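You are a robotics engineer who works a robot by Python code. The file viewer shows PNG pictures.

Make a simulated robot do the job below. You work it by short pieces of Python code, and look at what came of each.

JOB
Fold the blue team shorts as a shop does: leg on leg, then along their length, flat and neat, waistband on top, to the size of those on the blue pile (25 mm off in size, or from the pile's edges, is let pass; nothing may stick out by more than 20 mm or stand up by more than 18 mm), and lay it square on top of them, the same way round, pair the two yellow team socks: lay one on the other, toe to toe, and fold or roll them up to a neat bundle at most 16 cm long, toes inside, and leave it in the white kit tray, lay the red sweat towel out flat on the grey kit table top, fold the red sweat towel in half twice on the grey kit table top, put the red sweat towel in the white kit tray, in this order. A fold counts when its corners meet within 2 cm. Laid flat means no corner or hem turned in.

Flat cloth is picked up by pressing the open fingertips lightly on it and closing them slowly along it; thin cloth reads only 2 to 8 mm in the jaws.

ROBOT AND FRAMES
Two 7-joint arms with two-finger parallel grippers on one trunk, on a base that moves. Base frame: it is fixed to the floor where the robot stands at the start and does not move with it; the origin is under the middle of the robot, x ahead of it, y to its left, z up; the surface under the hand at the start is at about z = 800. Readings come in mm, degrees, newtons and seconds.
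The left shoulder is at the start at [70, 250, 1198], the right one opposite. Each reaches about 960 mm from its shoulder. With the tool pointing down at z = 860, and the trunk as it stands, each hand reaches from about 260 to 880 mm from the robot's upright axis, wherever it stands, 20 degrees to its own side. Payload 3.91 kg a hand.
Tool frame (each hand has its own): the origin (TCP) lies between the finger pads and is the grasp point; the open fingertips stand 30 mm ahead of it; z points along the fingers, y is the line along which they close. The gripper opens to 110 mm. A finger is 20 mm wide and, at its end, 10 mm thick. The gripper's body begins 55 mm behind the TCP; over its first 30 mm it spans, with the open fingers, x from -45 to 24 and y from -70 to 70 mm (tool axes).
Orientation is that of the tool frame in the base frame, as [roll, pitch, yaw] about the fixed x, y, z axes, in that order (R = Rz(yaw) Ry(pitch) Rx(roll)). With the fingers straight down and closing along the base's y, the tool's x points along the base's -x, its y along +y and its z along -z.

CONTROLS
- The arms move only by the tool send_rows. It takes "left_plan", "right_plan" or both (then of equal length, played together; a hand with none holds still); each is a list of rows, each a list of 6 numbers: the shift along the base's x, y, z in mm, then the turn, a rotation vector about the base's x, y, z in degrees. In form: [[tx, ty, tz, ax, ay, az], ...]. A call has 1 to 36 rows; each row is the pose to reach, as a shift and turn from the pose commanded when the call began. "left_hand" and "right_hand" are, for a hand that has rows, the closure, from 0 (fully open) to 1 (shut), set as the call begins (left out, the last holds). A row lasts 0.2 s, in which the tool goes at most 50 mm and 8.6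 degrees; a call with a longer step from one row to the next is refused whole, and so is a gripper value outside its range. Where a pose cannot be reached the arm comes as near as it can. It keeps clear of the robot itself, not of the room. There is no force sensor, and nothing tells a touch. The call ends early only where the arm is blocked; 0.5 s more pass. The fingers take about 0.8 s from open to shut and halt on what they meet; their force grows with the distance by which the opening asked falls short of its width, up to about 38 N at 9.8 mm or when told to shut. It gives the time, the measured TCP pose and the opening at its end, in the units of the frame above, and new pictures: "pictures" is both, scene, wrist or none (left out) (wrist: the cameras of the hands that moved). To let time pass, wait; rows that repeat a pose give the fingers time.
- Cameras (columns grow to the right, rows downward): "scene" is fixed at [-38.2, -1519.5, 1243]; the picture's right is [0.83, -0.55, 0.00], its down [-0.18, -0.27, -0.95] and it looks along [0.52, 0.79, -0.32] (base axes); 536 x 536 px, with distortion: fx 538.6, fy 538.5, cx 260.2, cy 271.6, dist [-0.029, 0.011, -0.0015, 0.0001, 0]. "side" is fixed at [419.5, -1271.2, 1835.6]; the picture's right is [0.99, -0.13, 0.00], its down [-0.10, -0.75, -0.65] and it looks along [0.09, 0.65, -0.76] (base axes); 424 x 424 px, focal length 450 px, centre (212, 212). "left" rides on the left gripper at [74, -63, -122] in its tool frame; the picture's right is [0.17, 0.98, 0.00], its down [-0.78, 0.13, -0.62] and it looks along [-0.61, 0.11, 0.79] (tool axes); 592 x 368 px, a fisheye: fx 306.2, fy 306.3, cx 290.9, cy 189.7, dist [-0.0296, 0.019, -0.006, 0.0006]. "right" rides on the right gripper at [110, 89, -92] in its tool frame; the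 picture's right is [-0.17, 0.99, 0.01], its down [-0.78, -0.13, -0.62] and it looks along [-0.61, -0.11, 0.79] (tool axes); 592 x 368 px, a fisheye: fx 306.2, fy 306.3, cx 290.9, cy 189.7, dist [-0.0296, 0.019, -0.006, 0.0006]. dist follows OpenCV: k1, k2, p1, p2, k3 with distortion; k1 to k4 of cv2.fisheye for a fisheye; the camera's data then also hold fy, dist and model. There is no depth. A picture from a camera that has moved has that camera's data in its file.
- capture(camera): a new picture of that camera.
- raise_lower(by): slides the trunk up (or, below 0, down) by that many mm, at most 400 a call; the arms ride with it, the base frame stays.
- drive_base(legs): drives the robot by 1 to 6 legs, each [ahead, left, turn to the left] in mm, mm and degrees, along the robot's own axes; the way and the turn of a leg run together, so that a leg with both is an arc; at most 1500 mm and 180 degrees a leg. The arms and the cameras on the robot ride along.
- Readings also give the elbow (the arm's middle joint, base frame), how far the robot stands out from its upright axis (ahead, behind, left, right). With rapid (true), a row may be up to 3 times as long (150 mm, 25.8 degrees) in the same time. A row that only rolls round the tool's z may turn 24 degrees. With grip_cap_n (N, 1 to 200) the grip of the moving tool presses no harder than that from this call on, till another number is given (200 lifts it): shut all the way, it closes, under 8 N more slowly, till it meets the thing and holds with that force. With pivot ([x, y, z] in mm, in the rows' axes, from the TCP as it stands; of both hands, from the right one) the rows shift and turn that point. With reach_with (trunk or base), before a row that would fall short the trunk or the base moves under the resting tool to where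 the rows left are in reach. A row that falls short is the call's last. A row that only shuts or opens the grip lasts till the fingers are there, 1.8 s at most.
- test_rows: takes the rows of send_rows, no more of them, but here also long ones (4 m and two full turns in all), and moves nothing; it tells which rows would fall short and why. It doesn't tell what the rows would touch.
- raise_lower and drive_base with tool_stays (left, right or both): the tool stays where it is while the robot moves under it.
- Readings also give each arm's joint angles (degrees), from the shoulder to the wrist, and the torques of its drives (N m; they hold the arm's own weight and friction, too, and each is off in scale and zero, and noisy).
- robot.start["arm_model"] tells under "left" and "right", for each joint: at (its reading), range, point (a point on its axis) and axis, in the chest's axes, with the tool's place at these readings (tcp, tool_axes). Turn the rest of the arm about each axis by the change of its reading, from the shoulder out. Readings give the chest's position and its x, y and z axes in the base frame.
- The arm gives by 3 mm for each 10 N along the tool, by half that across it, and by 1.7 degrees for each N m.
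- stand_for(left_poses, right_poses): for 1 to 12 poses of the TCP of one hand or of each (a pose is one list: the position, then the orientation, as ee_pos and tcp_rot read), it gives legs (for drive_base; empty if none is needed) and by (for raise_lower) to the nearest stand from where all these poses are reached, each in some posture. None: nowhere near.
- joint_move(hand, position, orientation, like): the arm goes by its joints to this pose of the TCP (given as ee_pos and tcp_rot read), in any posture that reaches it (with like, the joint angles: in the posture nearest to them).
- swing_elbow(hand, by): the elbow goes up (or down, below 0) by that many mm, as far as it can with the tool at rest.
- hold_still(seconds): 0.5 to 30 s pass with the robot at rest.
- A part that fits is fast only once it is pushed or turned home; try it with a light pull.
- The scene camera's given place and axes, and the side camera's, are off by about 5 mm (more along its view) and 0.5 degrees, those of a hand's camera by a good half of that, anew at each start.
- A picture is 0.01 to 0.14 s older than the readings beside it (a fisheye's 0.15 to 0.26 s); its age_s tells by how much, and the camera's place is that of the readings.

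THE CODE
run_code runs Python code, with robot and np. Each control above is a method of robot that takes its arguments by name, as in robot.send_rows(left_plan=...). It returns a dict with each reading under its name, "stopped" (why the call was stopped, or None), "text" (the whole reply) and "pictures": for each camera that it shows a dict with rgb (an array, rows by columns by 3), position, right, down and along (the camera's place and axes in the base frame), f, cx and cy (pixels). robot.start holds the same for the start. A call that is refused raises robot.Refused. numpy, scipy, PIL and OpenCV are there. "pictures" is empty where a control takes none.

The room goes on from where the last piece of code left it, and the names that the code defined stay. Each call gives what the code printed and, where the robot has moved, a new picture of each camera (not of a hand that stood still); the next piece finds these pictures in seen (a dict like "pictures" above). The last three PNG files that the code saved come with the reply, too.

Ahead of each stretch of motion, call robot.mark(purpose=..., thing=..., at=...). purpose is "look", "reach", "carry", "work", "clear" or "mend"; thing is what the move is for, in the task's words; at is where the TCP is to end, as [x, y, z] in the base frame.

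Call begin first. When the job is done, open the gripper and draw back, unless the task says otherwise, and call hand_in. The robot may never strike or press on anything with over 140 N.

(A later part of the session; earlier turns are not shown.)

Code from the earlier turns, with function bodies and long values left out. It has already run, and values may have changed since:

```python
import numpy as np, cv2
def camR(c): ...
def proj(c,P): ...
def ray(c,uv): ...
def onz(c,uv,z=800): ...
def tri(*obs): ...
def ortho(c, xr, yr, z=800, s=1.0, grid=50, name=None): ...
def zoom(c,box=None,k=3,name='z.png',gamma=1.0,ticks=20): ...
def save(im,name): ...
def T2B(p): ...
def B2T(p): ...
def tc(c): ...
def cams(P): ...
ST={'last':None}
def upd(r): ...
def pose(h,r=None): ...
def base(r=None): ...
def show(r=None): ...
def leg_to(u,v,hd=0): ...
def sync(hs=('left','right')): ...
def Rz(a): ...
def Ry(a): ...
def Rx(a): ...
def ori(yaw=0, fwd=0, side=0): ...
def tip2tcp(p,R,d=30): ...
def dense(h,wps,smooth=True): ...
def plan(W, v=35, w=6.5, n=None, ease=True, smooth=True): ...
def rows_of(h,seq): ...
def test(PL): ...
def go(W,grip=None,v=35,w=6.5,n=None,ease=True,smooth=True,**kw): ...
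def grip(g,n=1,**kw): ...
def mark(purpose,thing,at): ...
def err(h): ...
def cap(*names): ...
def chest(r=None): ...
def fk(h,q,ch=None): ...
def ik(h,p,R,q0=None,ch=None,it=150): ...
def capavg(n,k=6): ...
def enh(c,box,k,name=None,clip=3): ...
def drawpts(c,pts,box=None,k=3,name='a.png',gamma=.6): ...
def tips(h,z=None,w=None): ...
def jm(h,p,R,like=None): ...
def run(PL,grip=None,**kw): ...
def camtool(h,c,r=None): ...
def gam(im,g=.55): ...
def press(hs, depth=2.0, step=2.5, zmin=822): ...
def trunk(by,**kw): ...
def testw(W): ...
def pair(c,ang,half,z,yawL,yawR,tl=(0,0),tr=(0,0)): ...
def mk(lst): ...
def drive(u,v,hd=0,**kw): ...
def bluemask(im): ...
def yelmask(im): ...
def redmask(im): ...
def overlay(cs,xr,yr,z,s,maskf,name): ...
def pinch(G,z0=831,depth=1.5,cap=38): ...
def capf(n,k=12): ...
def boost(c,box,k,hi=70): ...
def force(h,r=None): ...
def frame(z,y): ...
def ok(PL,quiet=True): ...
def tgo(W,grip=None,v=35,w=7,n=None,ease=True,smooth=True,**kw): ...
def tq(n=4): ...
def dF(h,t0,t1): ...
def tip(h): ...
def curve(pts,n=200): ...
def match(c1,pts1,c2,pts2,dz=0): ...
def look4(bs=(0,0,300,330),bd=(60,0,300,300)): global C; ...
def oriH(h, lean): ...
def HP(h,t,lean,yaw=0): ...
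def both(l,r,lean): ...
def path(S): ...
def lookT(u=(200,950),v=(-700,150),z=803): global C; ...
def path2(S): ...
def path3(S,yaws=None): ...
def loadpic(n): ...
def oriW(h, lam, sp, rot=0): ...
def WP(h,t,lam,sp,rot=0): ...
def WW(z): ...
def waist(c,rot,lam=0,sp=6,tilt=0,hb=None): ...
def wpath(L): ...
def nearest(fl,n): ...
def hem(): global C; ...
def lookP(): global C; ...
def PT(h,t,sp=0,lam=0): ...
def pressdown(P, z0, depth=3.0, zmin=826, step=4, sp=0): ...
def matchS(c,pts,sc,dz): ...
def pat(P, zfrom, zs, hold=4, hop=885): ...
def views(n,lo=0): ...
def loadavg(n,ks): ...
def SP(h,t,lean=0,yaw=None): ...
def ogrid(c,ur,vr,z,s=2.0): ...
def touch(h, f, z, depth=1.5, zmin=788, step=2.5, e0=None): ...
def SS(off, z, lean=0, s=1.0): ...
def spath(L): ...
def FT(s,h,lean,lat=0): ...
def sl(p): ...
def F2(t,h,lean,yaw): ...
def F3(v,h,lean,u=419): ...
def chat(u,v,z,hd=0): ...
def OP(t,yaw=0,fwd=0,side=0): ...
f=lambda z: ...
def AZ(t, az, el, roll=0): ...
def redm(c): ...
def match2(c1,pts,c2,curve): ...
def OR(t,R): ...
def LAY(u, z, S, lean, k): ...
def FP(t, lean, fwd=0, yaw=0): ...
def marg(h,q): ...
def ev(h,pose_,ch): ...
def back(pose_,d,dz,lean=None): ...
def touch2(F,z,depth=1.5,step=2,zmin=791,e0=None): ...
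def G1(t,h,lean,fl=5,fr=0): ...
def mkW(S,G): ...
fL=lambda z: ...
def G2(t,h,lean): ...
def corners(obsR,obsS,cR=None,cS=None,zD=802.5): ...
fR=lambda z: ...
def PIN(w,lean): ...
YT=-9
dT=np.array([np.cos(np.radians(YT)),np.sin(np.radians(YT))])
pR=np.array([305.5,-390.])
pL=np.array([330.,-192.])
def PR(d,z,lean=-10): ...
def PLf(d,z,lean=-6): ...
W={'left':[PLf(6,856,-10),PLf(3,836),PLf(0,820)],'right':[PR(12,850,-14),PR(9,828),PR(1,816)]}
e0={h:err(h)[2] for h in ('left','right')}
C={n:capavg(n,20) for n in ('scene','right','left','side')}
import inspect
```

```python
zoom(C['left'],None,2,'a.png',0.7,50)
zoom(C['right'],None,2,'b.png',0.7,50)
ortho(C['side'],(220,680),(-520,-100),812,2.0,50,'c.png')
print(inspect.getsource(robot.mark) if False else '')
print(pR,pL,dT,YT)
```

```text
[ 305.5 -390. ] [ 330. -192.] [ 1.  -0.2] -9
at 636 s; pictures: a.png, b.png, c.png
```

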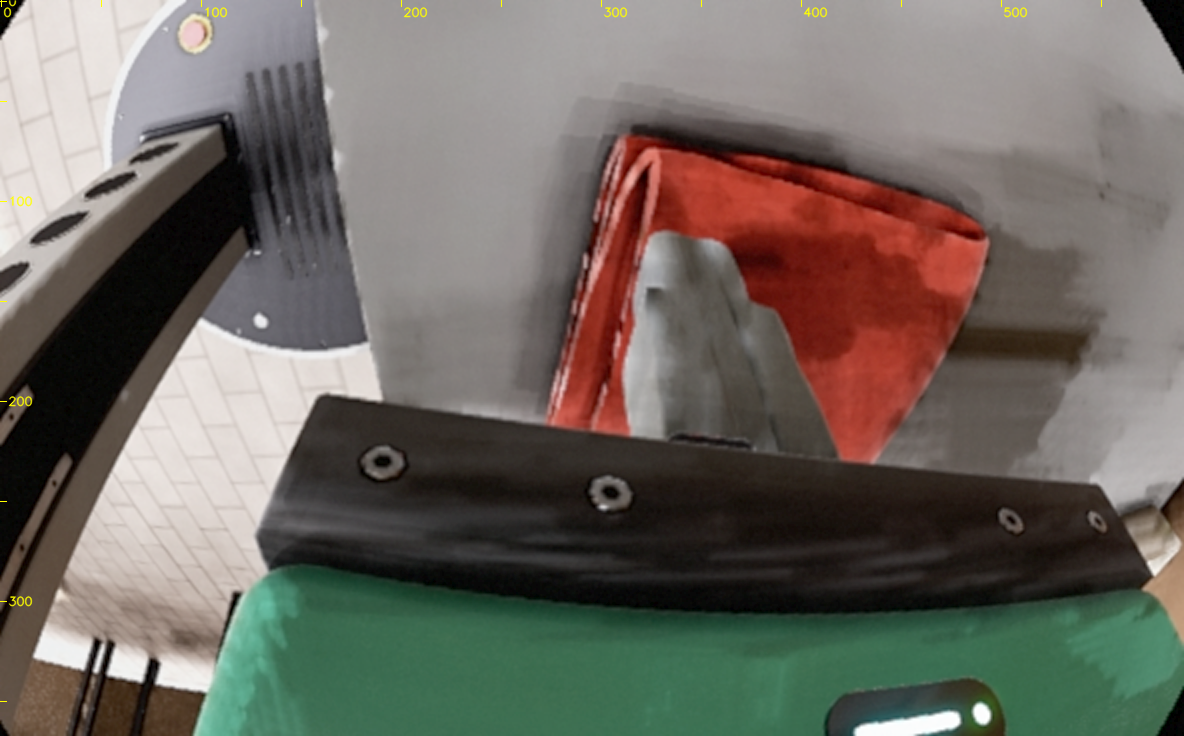

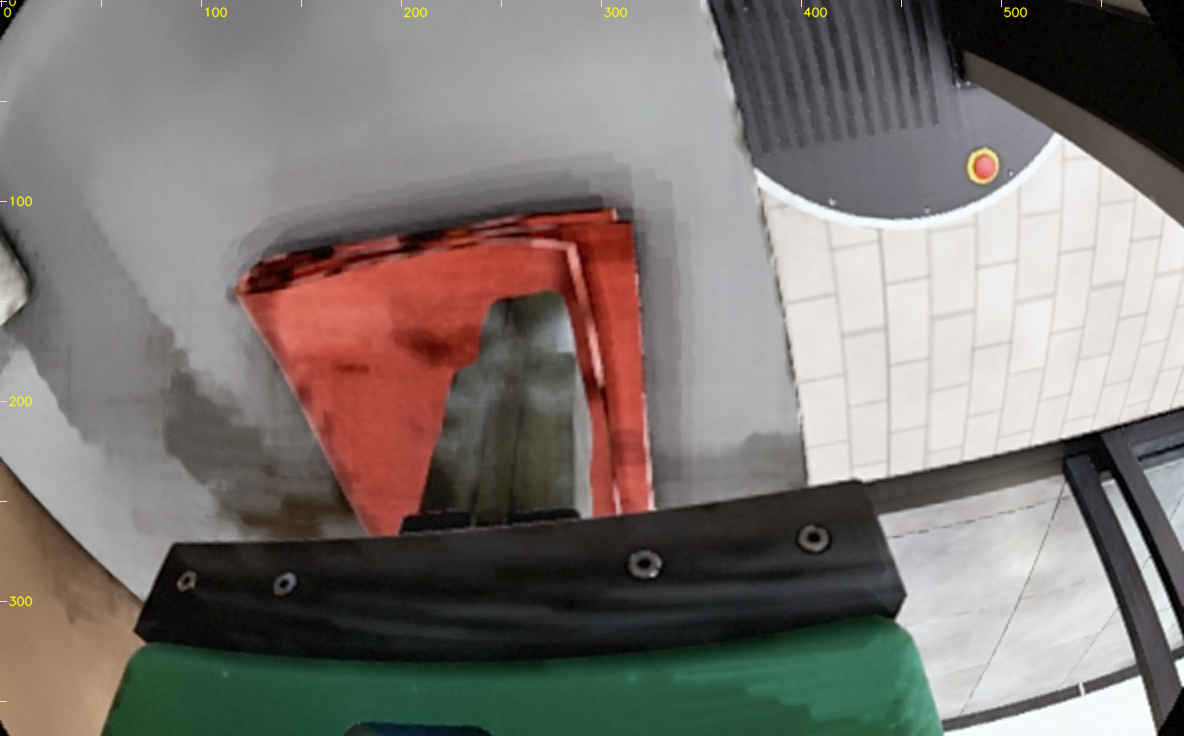

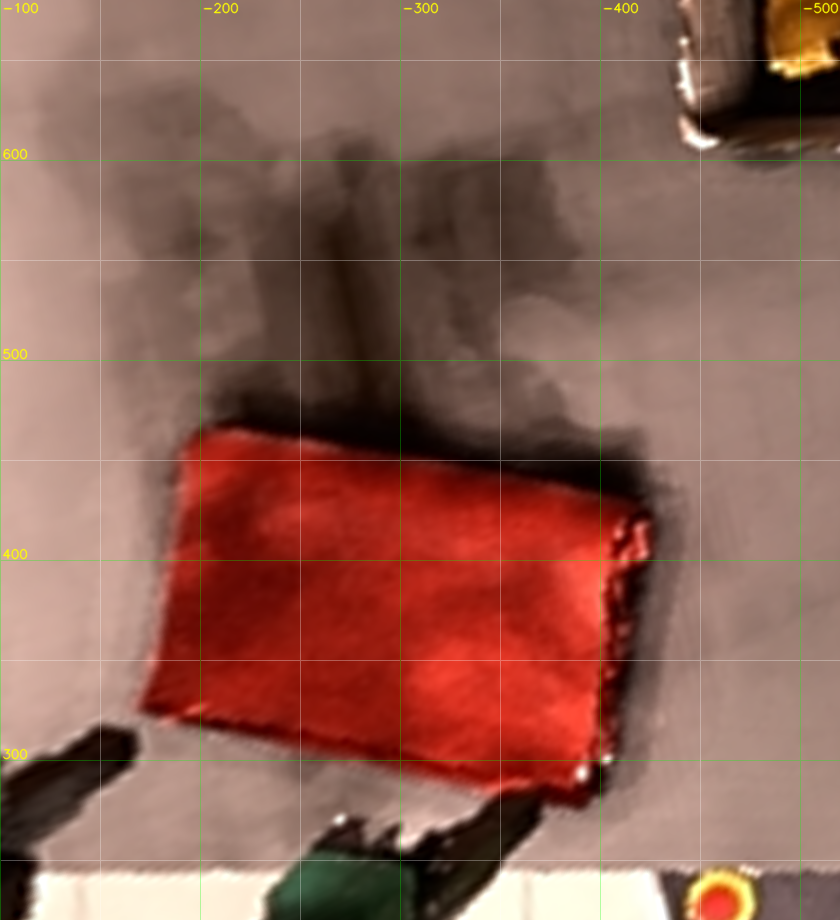

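```python
zoom(C['left'],(260,50,380,220),6,'a.png',0.7,10)
zoom(C['scene'],(20,240,180,340),7,'b.png',0.7,10)
for nm,uv,z in [('lower loop tip',(312,68),806),('upper loop tip',(326,75),820),('B edge L',(306,115),812),('C edge L',(319,125),822),('A edge',(297,110),806),('B edge',(280,190),810),('C edge',(303,190),816),('far left',(493,119),815)]:
    print(nm,np.ravel(onz(C['left'],uv,z)).round(1))
for nm,uv,z in [('B',(315.5,111.5),810),('B2',(319,150),810),('B3',(325,240),810),('C2',(293,150),819),('C3',(308,240),816),('far right',(118,146),815)]:
    print(nm,np.ravel(onz(C['right'],uv,z)).round(1))
```

```text
lower loop tip [ 324.1 -170.7  806. ]
upper loop tip [ 329.8 -170.7  820. ]
B edge L [ 320.8 -199.8  812. ]
C edge L [ 327.4 -201.9  822. ]
A edge [ 315.9 -199.   806. ]
B edge [ 304.8 -260.6  810. ]
C edge [ 320.9 -256.7  816. ]
far left [ 469.2 -195.5  815. ]
B [ 275.  -396.5  810. ]
B2 [ 281.  -368.4  810. ]
B3 [ 300.5 -280.1  810. ]
C2 [ 295.3 -377.7  819. ]
C3 [ 312.6 -289.4  816. ]
far right [ 433.8 -419.5  815. ]
at 636 s; pictures: a.png, b.png
```

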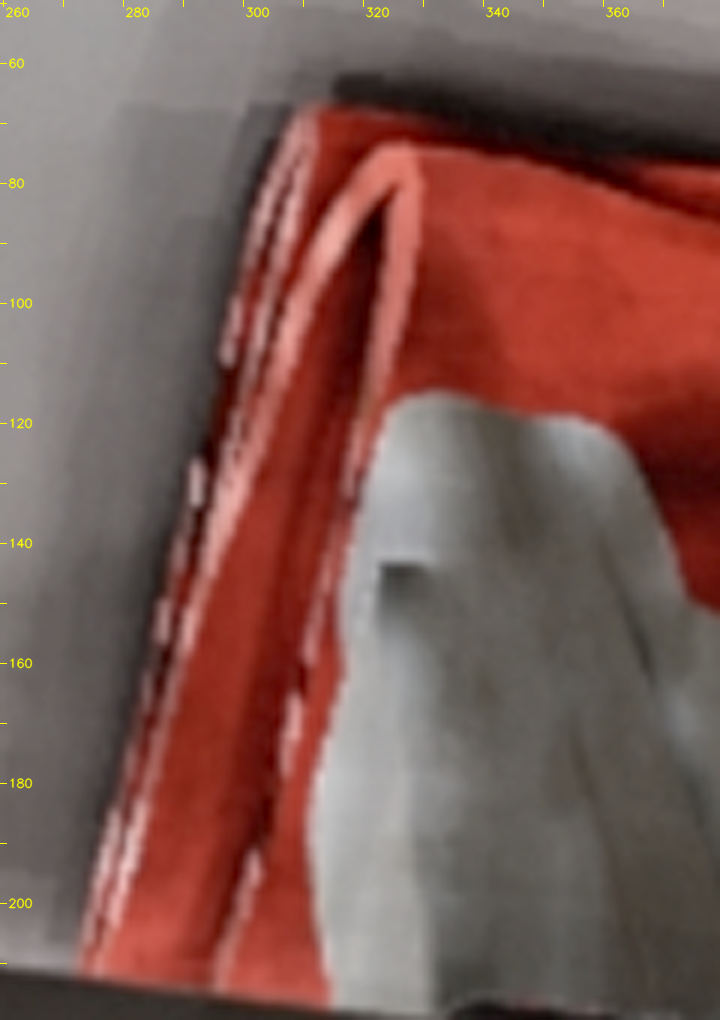

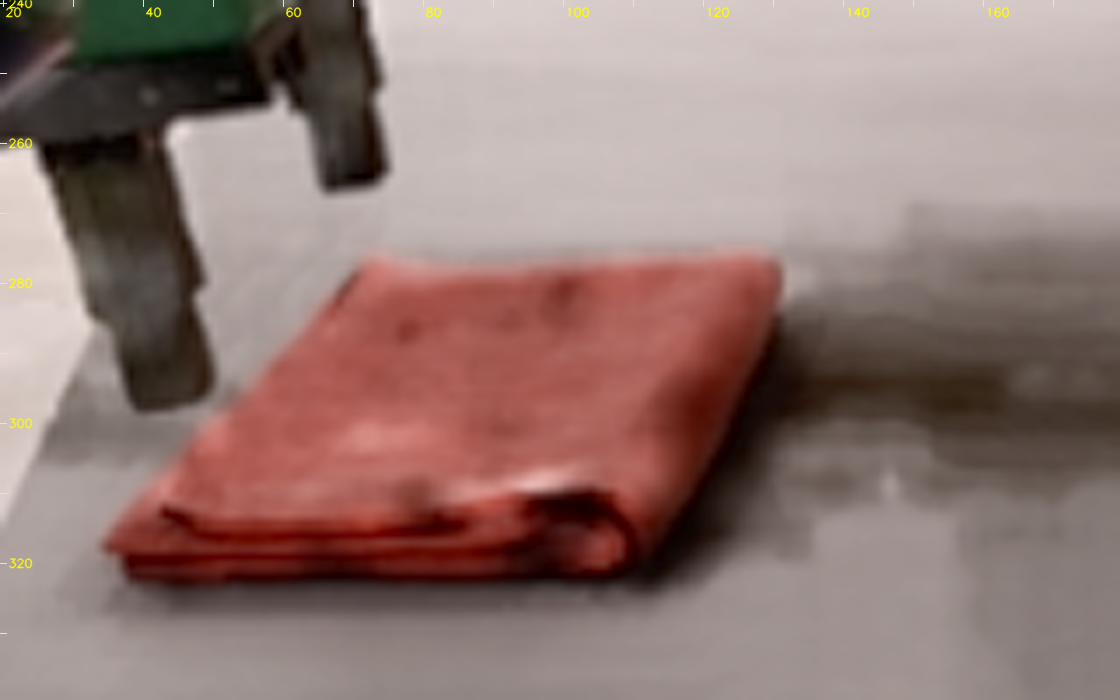

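```python
print(ST['last']['chest position'],ST['last']['stands out'],ST['last']['trunk travel left (down, up)'])
q={h:np.array(ST['last'][h+'_joint angles']) for h in ('left','right')}
r=ik('right',*SP('right',[300,-375,812],-8,-11),q['right'],chat(-11.6,-356.4,1370)); print(r)
for cz in (1370,1300,1250):
  for bv in (-356,-310):
    print('chest',cz,'base v',bv)
    for nm,tr,tl,lean in [('pinch',[300,-375,812],[340,-200,812],-8),('far',[540,-411,806],[585,-238,806],40),('high',[450,-400,1040],[480,-225,1040],0)]:
        out=[]
        for h,t in (('left',tl),('right',tr)):
            r=ik(h,*SP(h,t,lean,-9),q[h],chat(-11.6,bv,cz)); out.append([np.round(x,0) for x in r])
        print('  ',nm,out)
```

```text
-81., -18.]), np.float64(0.0), np.float64(0.0), array([[  54., -133., 1370.],
       [  54.,  -57., 1370.],
       [ 156.,    5., 1357.],
       [ 404.,  132., 1321.],
       [ 441.,   21., 1299.],
       [ 480., -225., 1260.],
       [ 480., -225., 1205.]])], [array([ 82.,  33., -99., 116.,  78., -81.,   3.]), np.float64(0.0), np.float64(0.0), array([[  54., -482., 1371.],
       [  54., -558., 1371.],
       [ 154., -624., 1357.],
       [ 395., -762., 1320.],
       [ 426., -648., 1298.],
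       [ 450., -400., 1260.],
       [ 450., -400., 1205.]])]]
chest 1300 base v -356
   pinch [[array([ 45.,  45., -92., 127.,  36., -81., -13.]), np.float64(0.0), np.float64(0.0), array([[  54., -179., 1300.],
       [  54., -103., 1300.],
       [ 114.,  -18., 1240.],
       [ 262.,  167., 1090.],
       [ 287.,   53., 1061.],
       [ 310., -195., 1030.],
       [ 317., -196.,  975.]])], [array([  54.,   21., -106.,  121.,   40.,  -89.,   26.]), np.float64(0.0), np.float64(0.0), array([[  54., -528., 1301.],
       [  54., -604., 1301.],
       [ 146., -646., 1236.],
       [ 362., -726., 1076.],
       [ 342., -610., 1052.],
       [ 270., -370., 1030.],
       [ 277., -371.,  975.]])]]
   far [[array([  66.,   -0., -100.,   24.,  100., -103.,  -73.]), np.float64(0.0), np.float64(0.0), array([[  54., -179., 1300.],
       [  54., -103., 1300.],
       [ 164., -104., 1251.],
       [ 418., -126., 1135.],
       [ 522., -157., 1083.],
       [ 725., -260.,  975.],
       [ 690., -255.,  932.]])], [array([ 64.,   8., -95.,  46., 107., -94., -45.]), np.float64(0.0), np.float64(0.0), array([[  54., -528., 1301.],
       [  54., -604., 1301.],
       [ 161., -621., 1250.],
       [ 413., -641., 1127.],
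       [ 506., -585., 1075.],
       [ 680., -433.,  975.],
       [ 645., -428.,  932.]])]]
   high [[array([ 92.,  38., -99., 116.,  88., -83., -22.]), np.float64(0.0), np.float64(0.0), array([[  54., -179., 1300.],
       [  54., -103., 1300.],
       [ 149.,  -29., 1303.],
       [ 381.,  129., 1308.],
       [ 426.,   19., 1293.],
       [ 480., -225., 1260.],
       [ 480., -225., 1205.]])], [array([  93.,   27., -100.,  115.,   89.,  -81.,    8.]), np.float64(0.0), np.float64(0.0), array([[  54., -528., 1301.],
       [  54., -604., 1301.],
       [ 162., -657., 1307.],
       [ 421., -765., 1317.],
       [ 444., -649., 1298.],
       [ 450., -400., 1260.],
       [ 450., -400., 1205.]])]]
chest 1300 base v -310
   pinch [[array([ 48.,  38., -96., 124.,  37., -83.,  -8.]), np.float64(0.0), np.float64(0.0), array([[  54., -133., 1300.],
       [  54.,  -57., 1300.],
       [ 125.,   16., 1237.],
       [ 298.,  172., 1080.],
       [ 312.,   55., 1054.],
       [ 310., -195., 1030.],
       [ 317., -196.,  975.]])], [array([  51.,   29., -103.,  125.,   36.,  -89.,   21.]), np.float64(0.0), np.float64(0.0), array([[  54., -482., 1301.],
       [  54., -558., 1301.],
       [ 136., -615., 1235.],
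       [ 332., -733., 1072.],
       [ 322., -616., 1049.],
       [ 270., -370., 1030.],
       [ 277., -371.,  975.]])]]
   far [[array([  64.,  -12.,  -90.,    6.,   88., -105.,  -79.]), np.float64(1.0), np.float64(0.0), array([[  54., -133., 1300.],
       [  54.,  -57., 1300.],
       [ 160.,  -83., 1249.],
       [ 402., -163., 1131.],
       [ 509., -181., 1079.],
       [ 724., -260.,  975.],
       [ 689., -254.,  933.]])], [array([ 65.,  14., -96.,  49., 107., -94., -47.]), np.float64(0.0), np.float64(0.0), array([[  54., -482., 1301.],
       [  54., -558., 1301.],
       [ 160., -586., 1252.],
       [ 410., -632., 1132.],
       [ 504., -579., 1079.],
       [ 680., -433.,  975.],
       [ 645., -428.,  932.]])]]
   high [[array([ 92.,  31., -99., 113.,  89., -82., -18.]), np.float64(0.0), np.float64(0.0), array([[  54., -133., 1300.],
       [  54.,  -57., 1300.],
       [ 157.,    5., 1305.],
       [ 406.,  134., 1312.],
       [ 443.,   21., 1295.],
       [ 480., -225., 1260.],
       [ 480., -225., 1205.]])], [array([ 92.,  34., -99., 119.,  88., -82.,   4.]), np.float64(0.0), np.float64(0.0), array([[  54., -482., 1301.],
       [  54., -558., 1301.],
       [ 154., -624., 1305.],
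       [ 398., -763., 1313.],
       [ 428., -648., 1295.],
       [ 450., -400., 1260.],
       [ 450., -400., 1205.]])]]
chest 1250 base v -356
   pinch [[array([ 54.,  46., -95., 132.,  42., -83.,  -9.]), np.float64(0.0), np.float64(0.0), array([[  54., -179., 1250.],
       [  54., -103., 1250.],
       [ 121.,  -17., 1201.],
       [ 288.,  172., 1077.],
       [ 306.,   55., 1053.],
       [ 310., -195., 1030.],
       [ 317., -196.,  975.]])], [array([  65.,   18., -109.,  126.,   48.,  -88.,   33.]), np.float64(0.0), np.float64(0.0), array([[  54., -528., 1251.],
       [  54., -604., 1251.],
       [ 158., -642., 1203.],
       [ 401., -713., 1083.],
       [ 369., -599., 1058.],
       [ 270., -370., 1030.],
       [ 277., -371.,  975.]])]]
   far [[array([  72.,    5., -105.,   38.,  108., -103.,  -66.]), np.float64(0.0), np.float64(0.0), array([[  54., -179., 1250.],
       [  54., -103., 1250.],
       [ 168.,  -92., 1214.],
       [ 434.,  -85., 1124.],
       [ 535., -130., 1076.],
       [ 725., -260.,  975.],
       [ 690., -255.,  932.]])], [array([ 69.,  12., -97.,  54., 111., -95., -40.]), np.float64(0.0), np.float64(0.0), array([[  54., -528., 1251.],
       [  54., -604., 1251.],
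       [ 164., -628., 1209.],
       [ 424., -665., 1108.],
       [ 514., -601., 1063.],
       [ 680., -433.,  975.],
       [ 645., -428.,  932.]])]]
   high [[array([ 99.,  38., -99., 116.,  95., -84., -22.]), np.float64(0.0), np.float64(0.0), array([[  54., -179., 1250.],
       [  54., -103., 1250.],
       [ 147.,  -29., 1265.],
       [ 377.,  129., 1299.],
       [ 423.,   19., 1288.],
       [ 480., -225., 1260.],
       [ 480., -225., 1205.]])], [array([100.,  27., -99., 116.,  96., -82.,   7.]), np.float64(0.0), np.float64(0.0), array([[  54., -528., 1251.],
       [  54., -604., 1251.],
       [ 160., -657., 1269.],
       [ 416., -766., 1311.],
       [ 440., -649., 1296.],
       [ 450., -400., 1260.],
       [ 450., -400., 1205.]])]]
chest 1250 base v -310
   pinch [[array([ 58.,  38., -99., 130.,  44., -85.,  -3.]), np.float64(0.0), np.float64(0.0), array([[  54., -133., 1250.],
       [  54.,  -57., 1250.],
       [ 135.,   16., 1200.],
       [ 330.,  172., 1073.],
       [ 334.,   54., 1051.],
       [ 310., -195., 1030.],
       [ 317., -196.,  975.]])], [array([  62.,   27., -107.,  130.,   44.,  -89.,   28.]), np.float64(0.0), np.float64(0.0), array([[  54., -482., 1251.],
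       [  54., -558., 1251.],
       [ 149., -612., 1201.],
       [ 374., -723., 1075.],
       [ 351., -607., 1052.],
       [ 270., -370., 1030.],
       [ 277., -371.,  975.]])]]
   far [[array([  71.,   -1., -103.,   31.,  107., -104.,  -66.]), np.float64(0.0), np.float64(0.0), array([[  54., -133., 1250.],
       [  54.,  -57., 1250.],
       [ 168.,  -60., 1211.],
       [ 431.,  -84., 1116.],
       [ 533., -129., 1071.],
       [ 725., -260.,  975.],
       [ 690., -255.,  932.]])], [array([ 70.,  17., -98.,  57., 111., -95., -42.]), np.float64(0.0), np.float64(0.0), array([[  54., -482., 1251.],
       [  54., -558., 1251.],
       [ 162., -592., 1212.],
       [ 418., -655., 1115.],
       [ 510., -594., 1068.],
       [ 680., -433.,  975.],
       [ 645., -428.,  932.]])]]
   high [[array([ 99.,  31., -99., 113.,  96., -83., -18.]), np.float64(0.0), np.float64(0.0), array([[  54., -133., 1250.],
       [  54.,  -57., 1250.],
       [ 155.,    5., 1267.],
       [ 402.,  135., 1304.],
       [ 440.,   22., 1291.],
       [ 480., -225., 1260.],
       [ 480., -225., 1205.]])], [array([ 99.,  34., -99., 119.,  95., -83.,   3.]), np.float64(0.0), np.float64(0.0), array([[  54., -482., 1251.],
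       [  54., -558., 1251.],
       [ 153., -624., 1268.],
       [ 393., -763., 1306.],
       [ 425., -648., 1292.],
       [ 450., -400., 1260.],
       [ 450., -400., 1205.]])]]
at 636 s; pictures: none, as the robot has not moved
```

```python
YP=-11; dP=np.array([np.cos(np.radians(YP)),np.sin(np.radians(YP)),0])
def PI(h,I,w,lean,yaw):
    d=np.array([np.cos(np.radians(yaw)),np.sin(np.radians(yaw)),0]); n=d*np.cos(np.radians(lean))+np.array([0,0,np.sin(np.radians(-lean))])
    return SP(h,np.array(I,float)-n*w/2,lean,yaw)
IR=np.array([317.6,-380.2]); IL=np.array([351.5,-201.5])
mark('mend','red sweat towel',[295,-376,845])
trunk(-120,tool_stays='both'); sync()
r=tgo({'right':[PI('right',[*IR,828],46,-8,YP)],'left':[PI('left',[*IL,832],42,-4.5,YP)]},grip={'right':46,'left':42},v=12)
show()
for n in ['scene','left','right']: C[n]=capavg(n,4)
zoom(C['right'],(170,50,410,230),4,'a.png',0.7,20)
zoom(C['left'],(240,40,480,220),4,'b.png',0.7,20)
zoom(C['scene'],(10,240,150,340),7,'c.png',0.7,10)
print(err('left'),err('right'))
```

```text
t 639.7 stopped None base [ -11.6 -356.4    0.2] chest z 1250.3
  left p [ 328.1 -196.9  859.3] z [0.07, -0.02, -1.0] y [0.98, -0.19, 0.07] w 42.1 q [55.0, 48.0, -94.0, 135.0, 48.0, -86.0, -11.0] elb [295.0, 174.0, 1086.0]
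  right p [ 291.5 -375.2  853.1] z [0.13, -0.03, -0.99] y [-0.97, 0.19, -0.14] w 46.0 q [46.0, 20.0, -92.0, 128.0, 39.0, -104.0, 24.0] elb [340.0, -728.0, 986.0]
[-0.5  0.2 -1. ] [ 0.3 -0.1 -1.4]
at 640 s; pictures: scene, right, left, side, a.png, b.png, c.png
```

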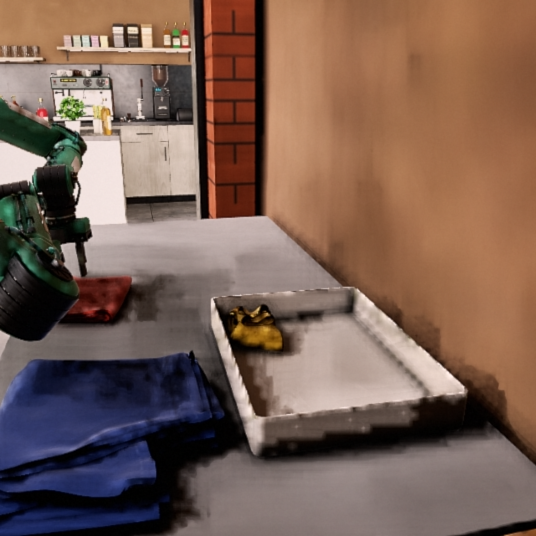

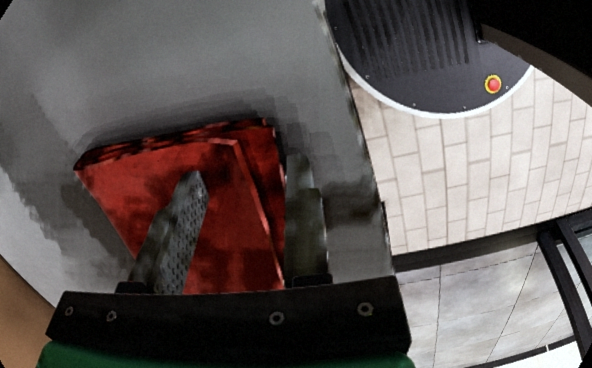

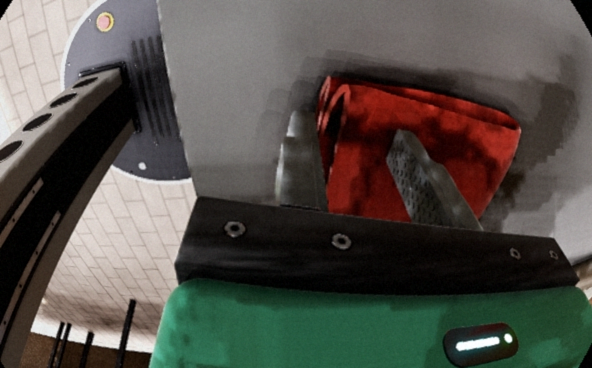

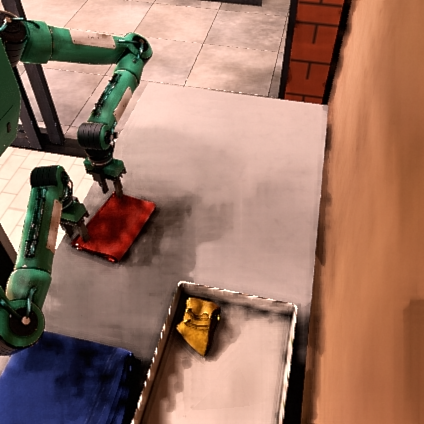

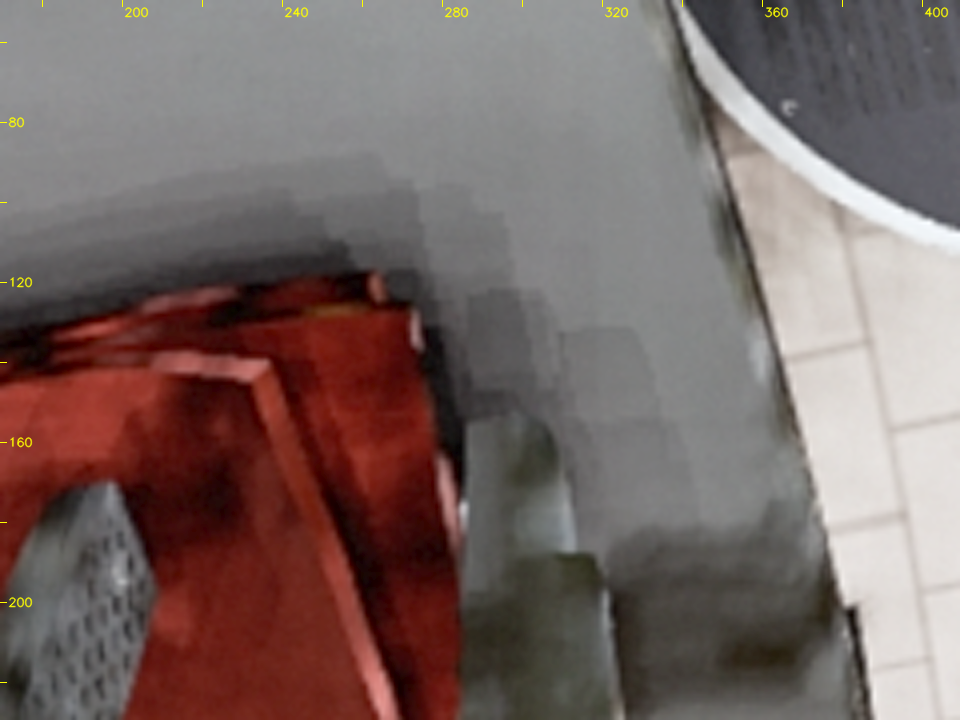

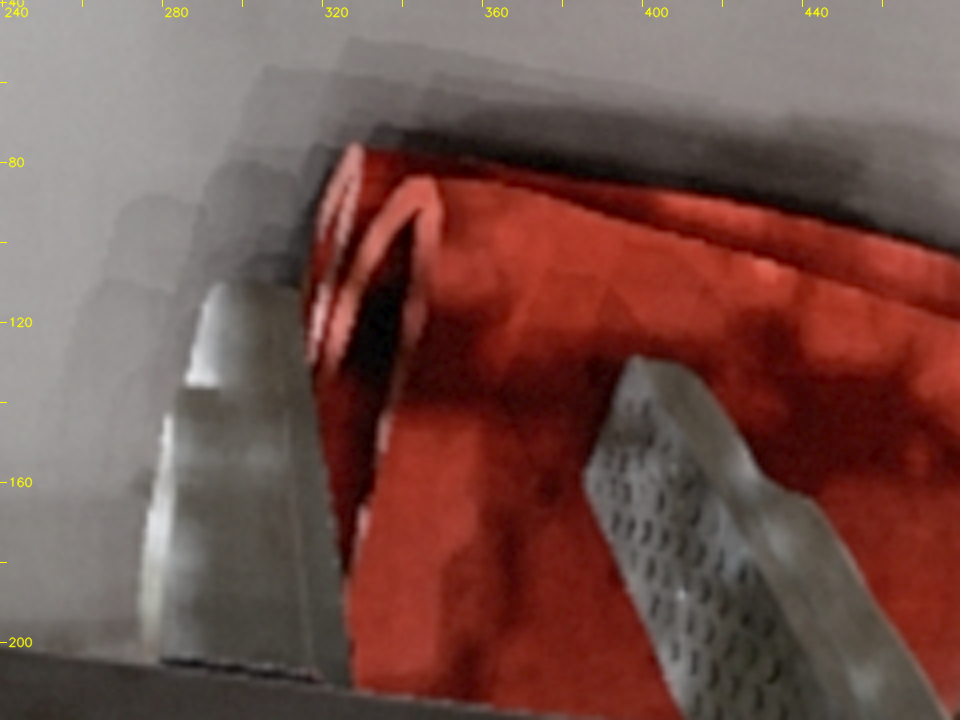

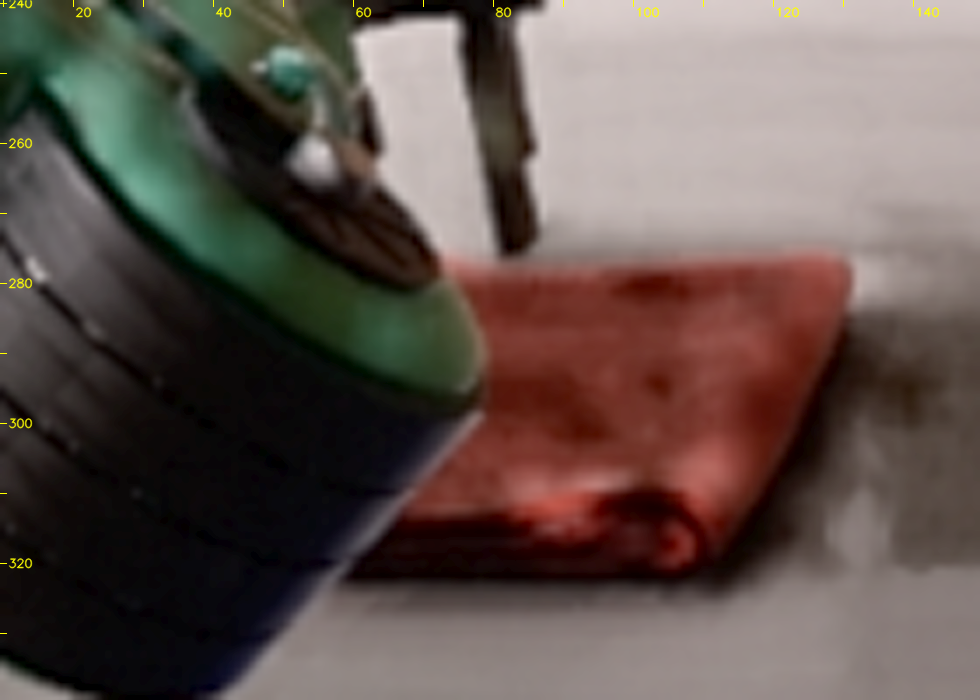

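```python
r=upd(robot.swing_elbow(hand='right',by=90)); print(r['stopped']); show()
print(err('left'),err('right'))
e0={h:err(h)[2] for h in ('left','right')}
F={'right':lambda z:PI('right',[*IR,z],46,-8,YP),'left':lambda z:PI('left',[*IL,z],42,-4.5,YP)}
mark('mend','red sweat towel',[295,-376,840])
tgo({'right':[F['right'](817)],'left':[F['left'](818)]},v=8)
print(err('left'),err('right'))
e0={h:err(h)[2] for h in ('left','right')}
zz=touch2(F,{'right':814,'left':814},depth=1.2,step=1.5,zmin=810,e0=e0)
show(); print(err('left'),err('right'))
for n in ['scene','left','right']: C[n]=capavg(n,4)
zoom(C['right'],(170,70,410,250),4,'a.png',0.7,20)
zoom(C['left'],(240,40,480,220),4,'b.png',0.7,20)
zoom(C['scene'],(10,240,150,340),7,'c.png',0.7,10)
```

```text
None
t 641.0 stopped None base [ -11.6 -356.4    0.2] chest z 1250.1
  left p [ 328.  -197.2  859.5] z [0.08, -0.02, -1.0] y [0.98, -0.19, 0.08] w 42.1 q [55.0, 48.0, -94.0, 135.0, 48.0, -86.0, -11.0] elb [295.0, 174.0, 1086.0]
  right p [ 291.2 -374.7  853.4] z [0.13, -0.03, -0.99] y [-0.97, 0.18, -0.14] w 46.0 q [64.0, 17.0, -108.0, 128.0, 48.0, -92.0, 36.0] elb [408.0, -709.0, 1074.0]
[-0.7 -0.1 -0.8] [ 0.1  0.3 -1.1]
[-0.4 -0.  -1.3] [-0.4  0.  -0.9]
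{'right': 809.5, 'left': 811.0} {'right': np.float64(1.5), 'left': np.float64(2.0)}
t 643.8 stopped None base [ -11.5 -356.3    0.2] chest z 1250.2
  left p [ 328.  -196.8  840. ] z [0.08, -0.02, -1.0] y [0.98, -0.19, 0.08] w 42.1 q [53.0, 47.0, -95.0, 133.0, 45.0, -84.0, -11.0] elb [290.0, 172.0, 1078.0]
  right p [ 291.1 -375.1  836.6] z [0.14, -0.03, -0.99] y [-0.97, 0.18, -0.14] w 46.0 q [62.0, 18.0, -109.0, 126.0, 46.0, -91.0, 36.0] elb [403.0, -710.0, 1066.0]
[-0.7  0.2  0.7] [-0.  -0.   0.6]
at 644 s; pictures: scene, right, left, side, a.png, b.png, c.png
```

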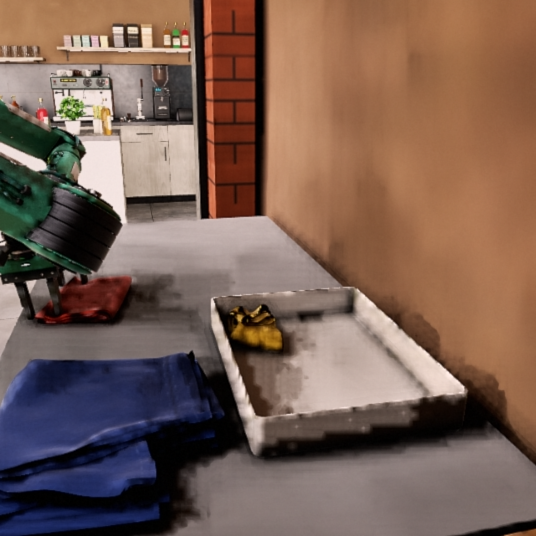

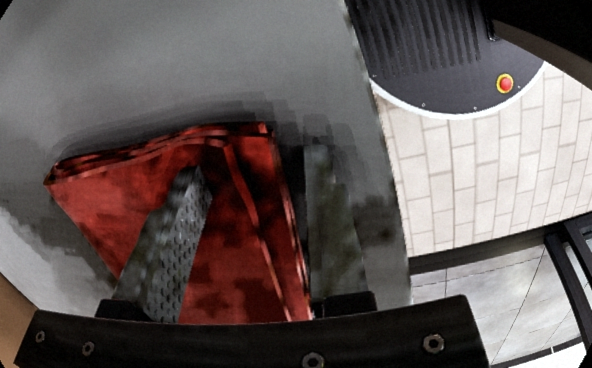

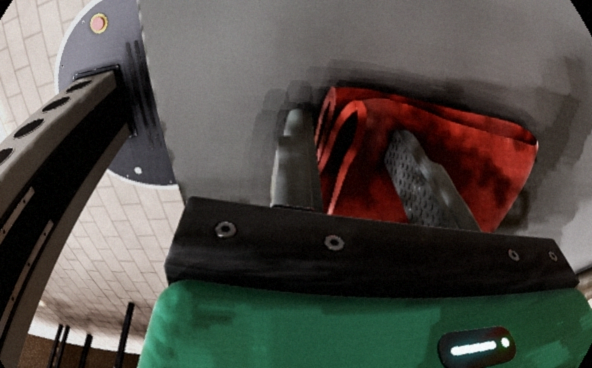

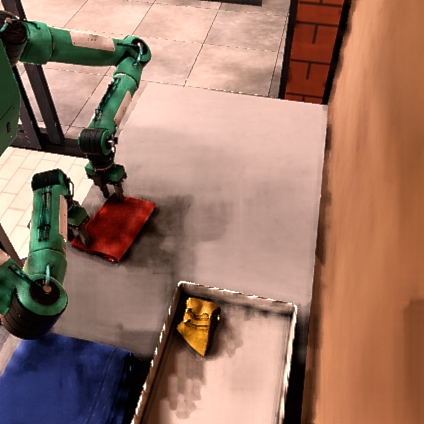

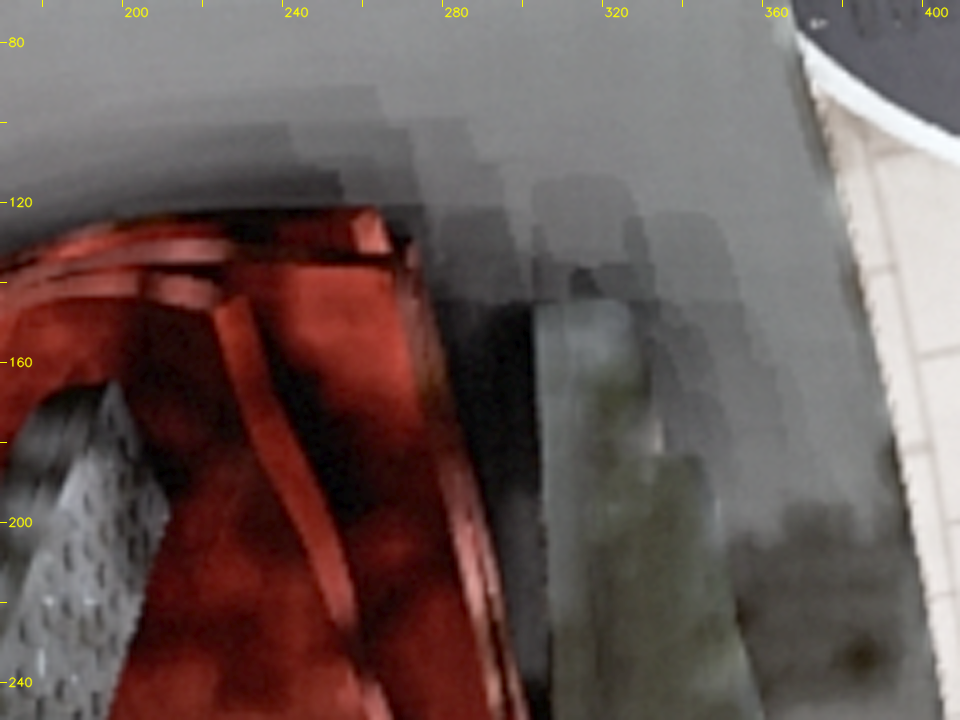

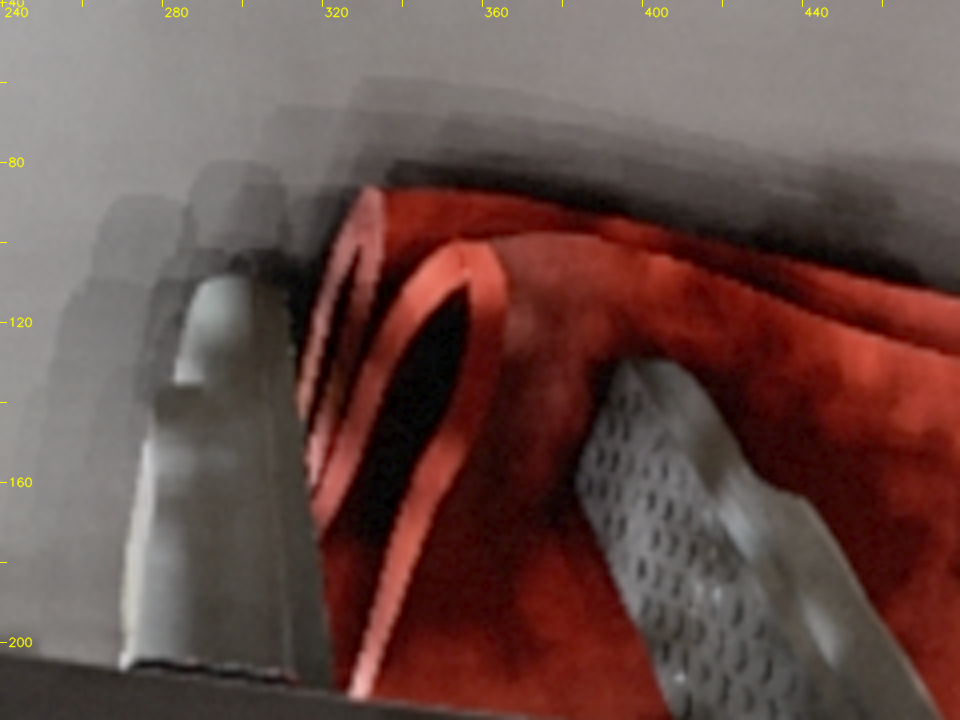

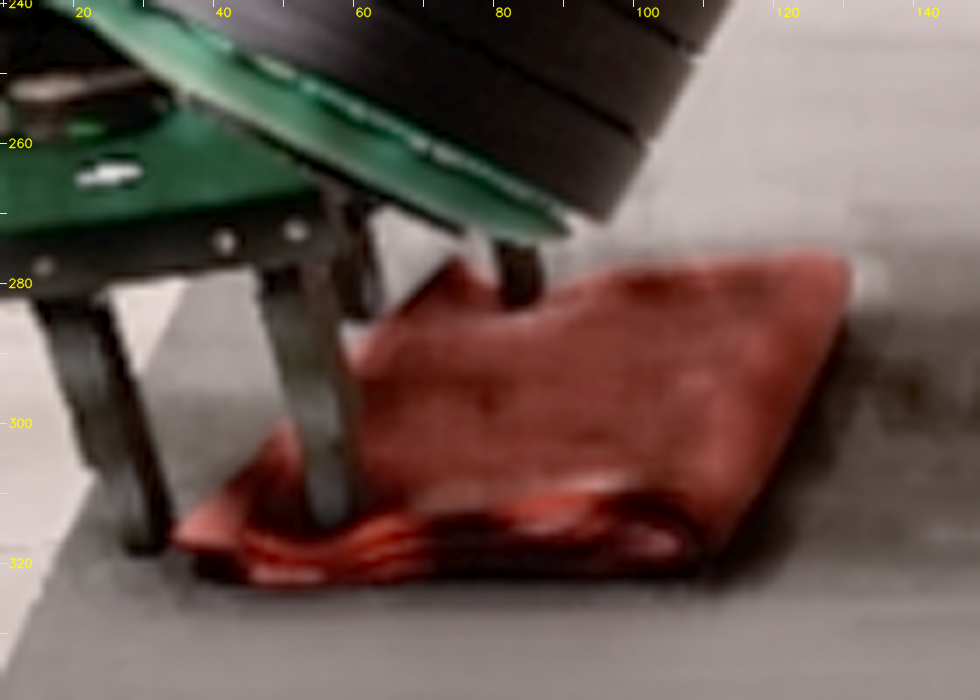

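```python
tgo({'right':[PI('right',[*IR,812.3],46,-4.5,YP)],'left':[PI('left',[*IL,812.5],42,-1.5,YP)]},n=2)
print(err('left'),err('right'))
for n in ['scene','left','right']: C[n]=capavg(n,8)
for h in ('left','right'): print(h,tips(h).round(1).tolist())
zoom(C['right'],(180,100,360,260),6,'a.png',0.6,10)
zoom(C['left'],(270,70,430,220),6,'b.png',0.6,10)
zoom(C['scene'],(10,270,110,335),11,'c.png',0.6,10)
```

```text
[-0.3  0.1 -0.3] [-0.3  0.3 -0.8]
left [[308.0, -203.1, 811.1], [349.2, -211.4, 812.2], [311.9, -183.5, 811.0], [353.2, -191.8, 812.1]]
right [[319.4, -370.2, 811.6], [274.3, -361.7, 807.7], [315.7, -389.9, 811.7], [270.6, -381.4, 807.8]]
at 644 s; pictures: scene, right, left, side, a.png, b.png, c.png
```

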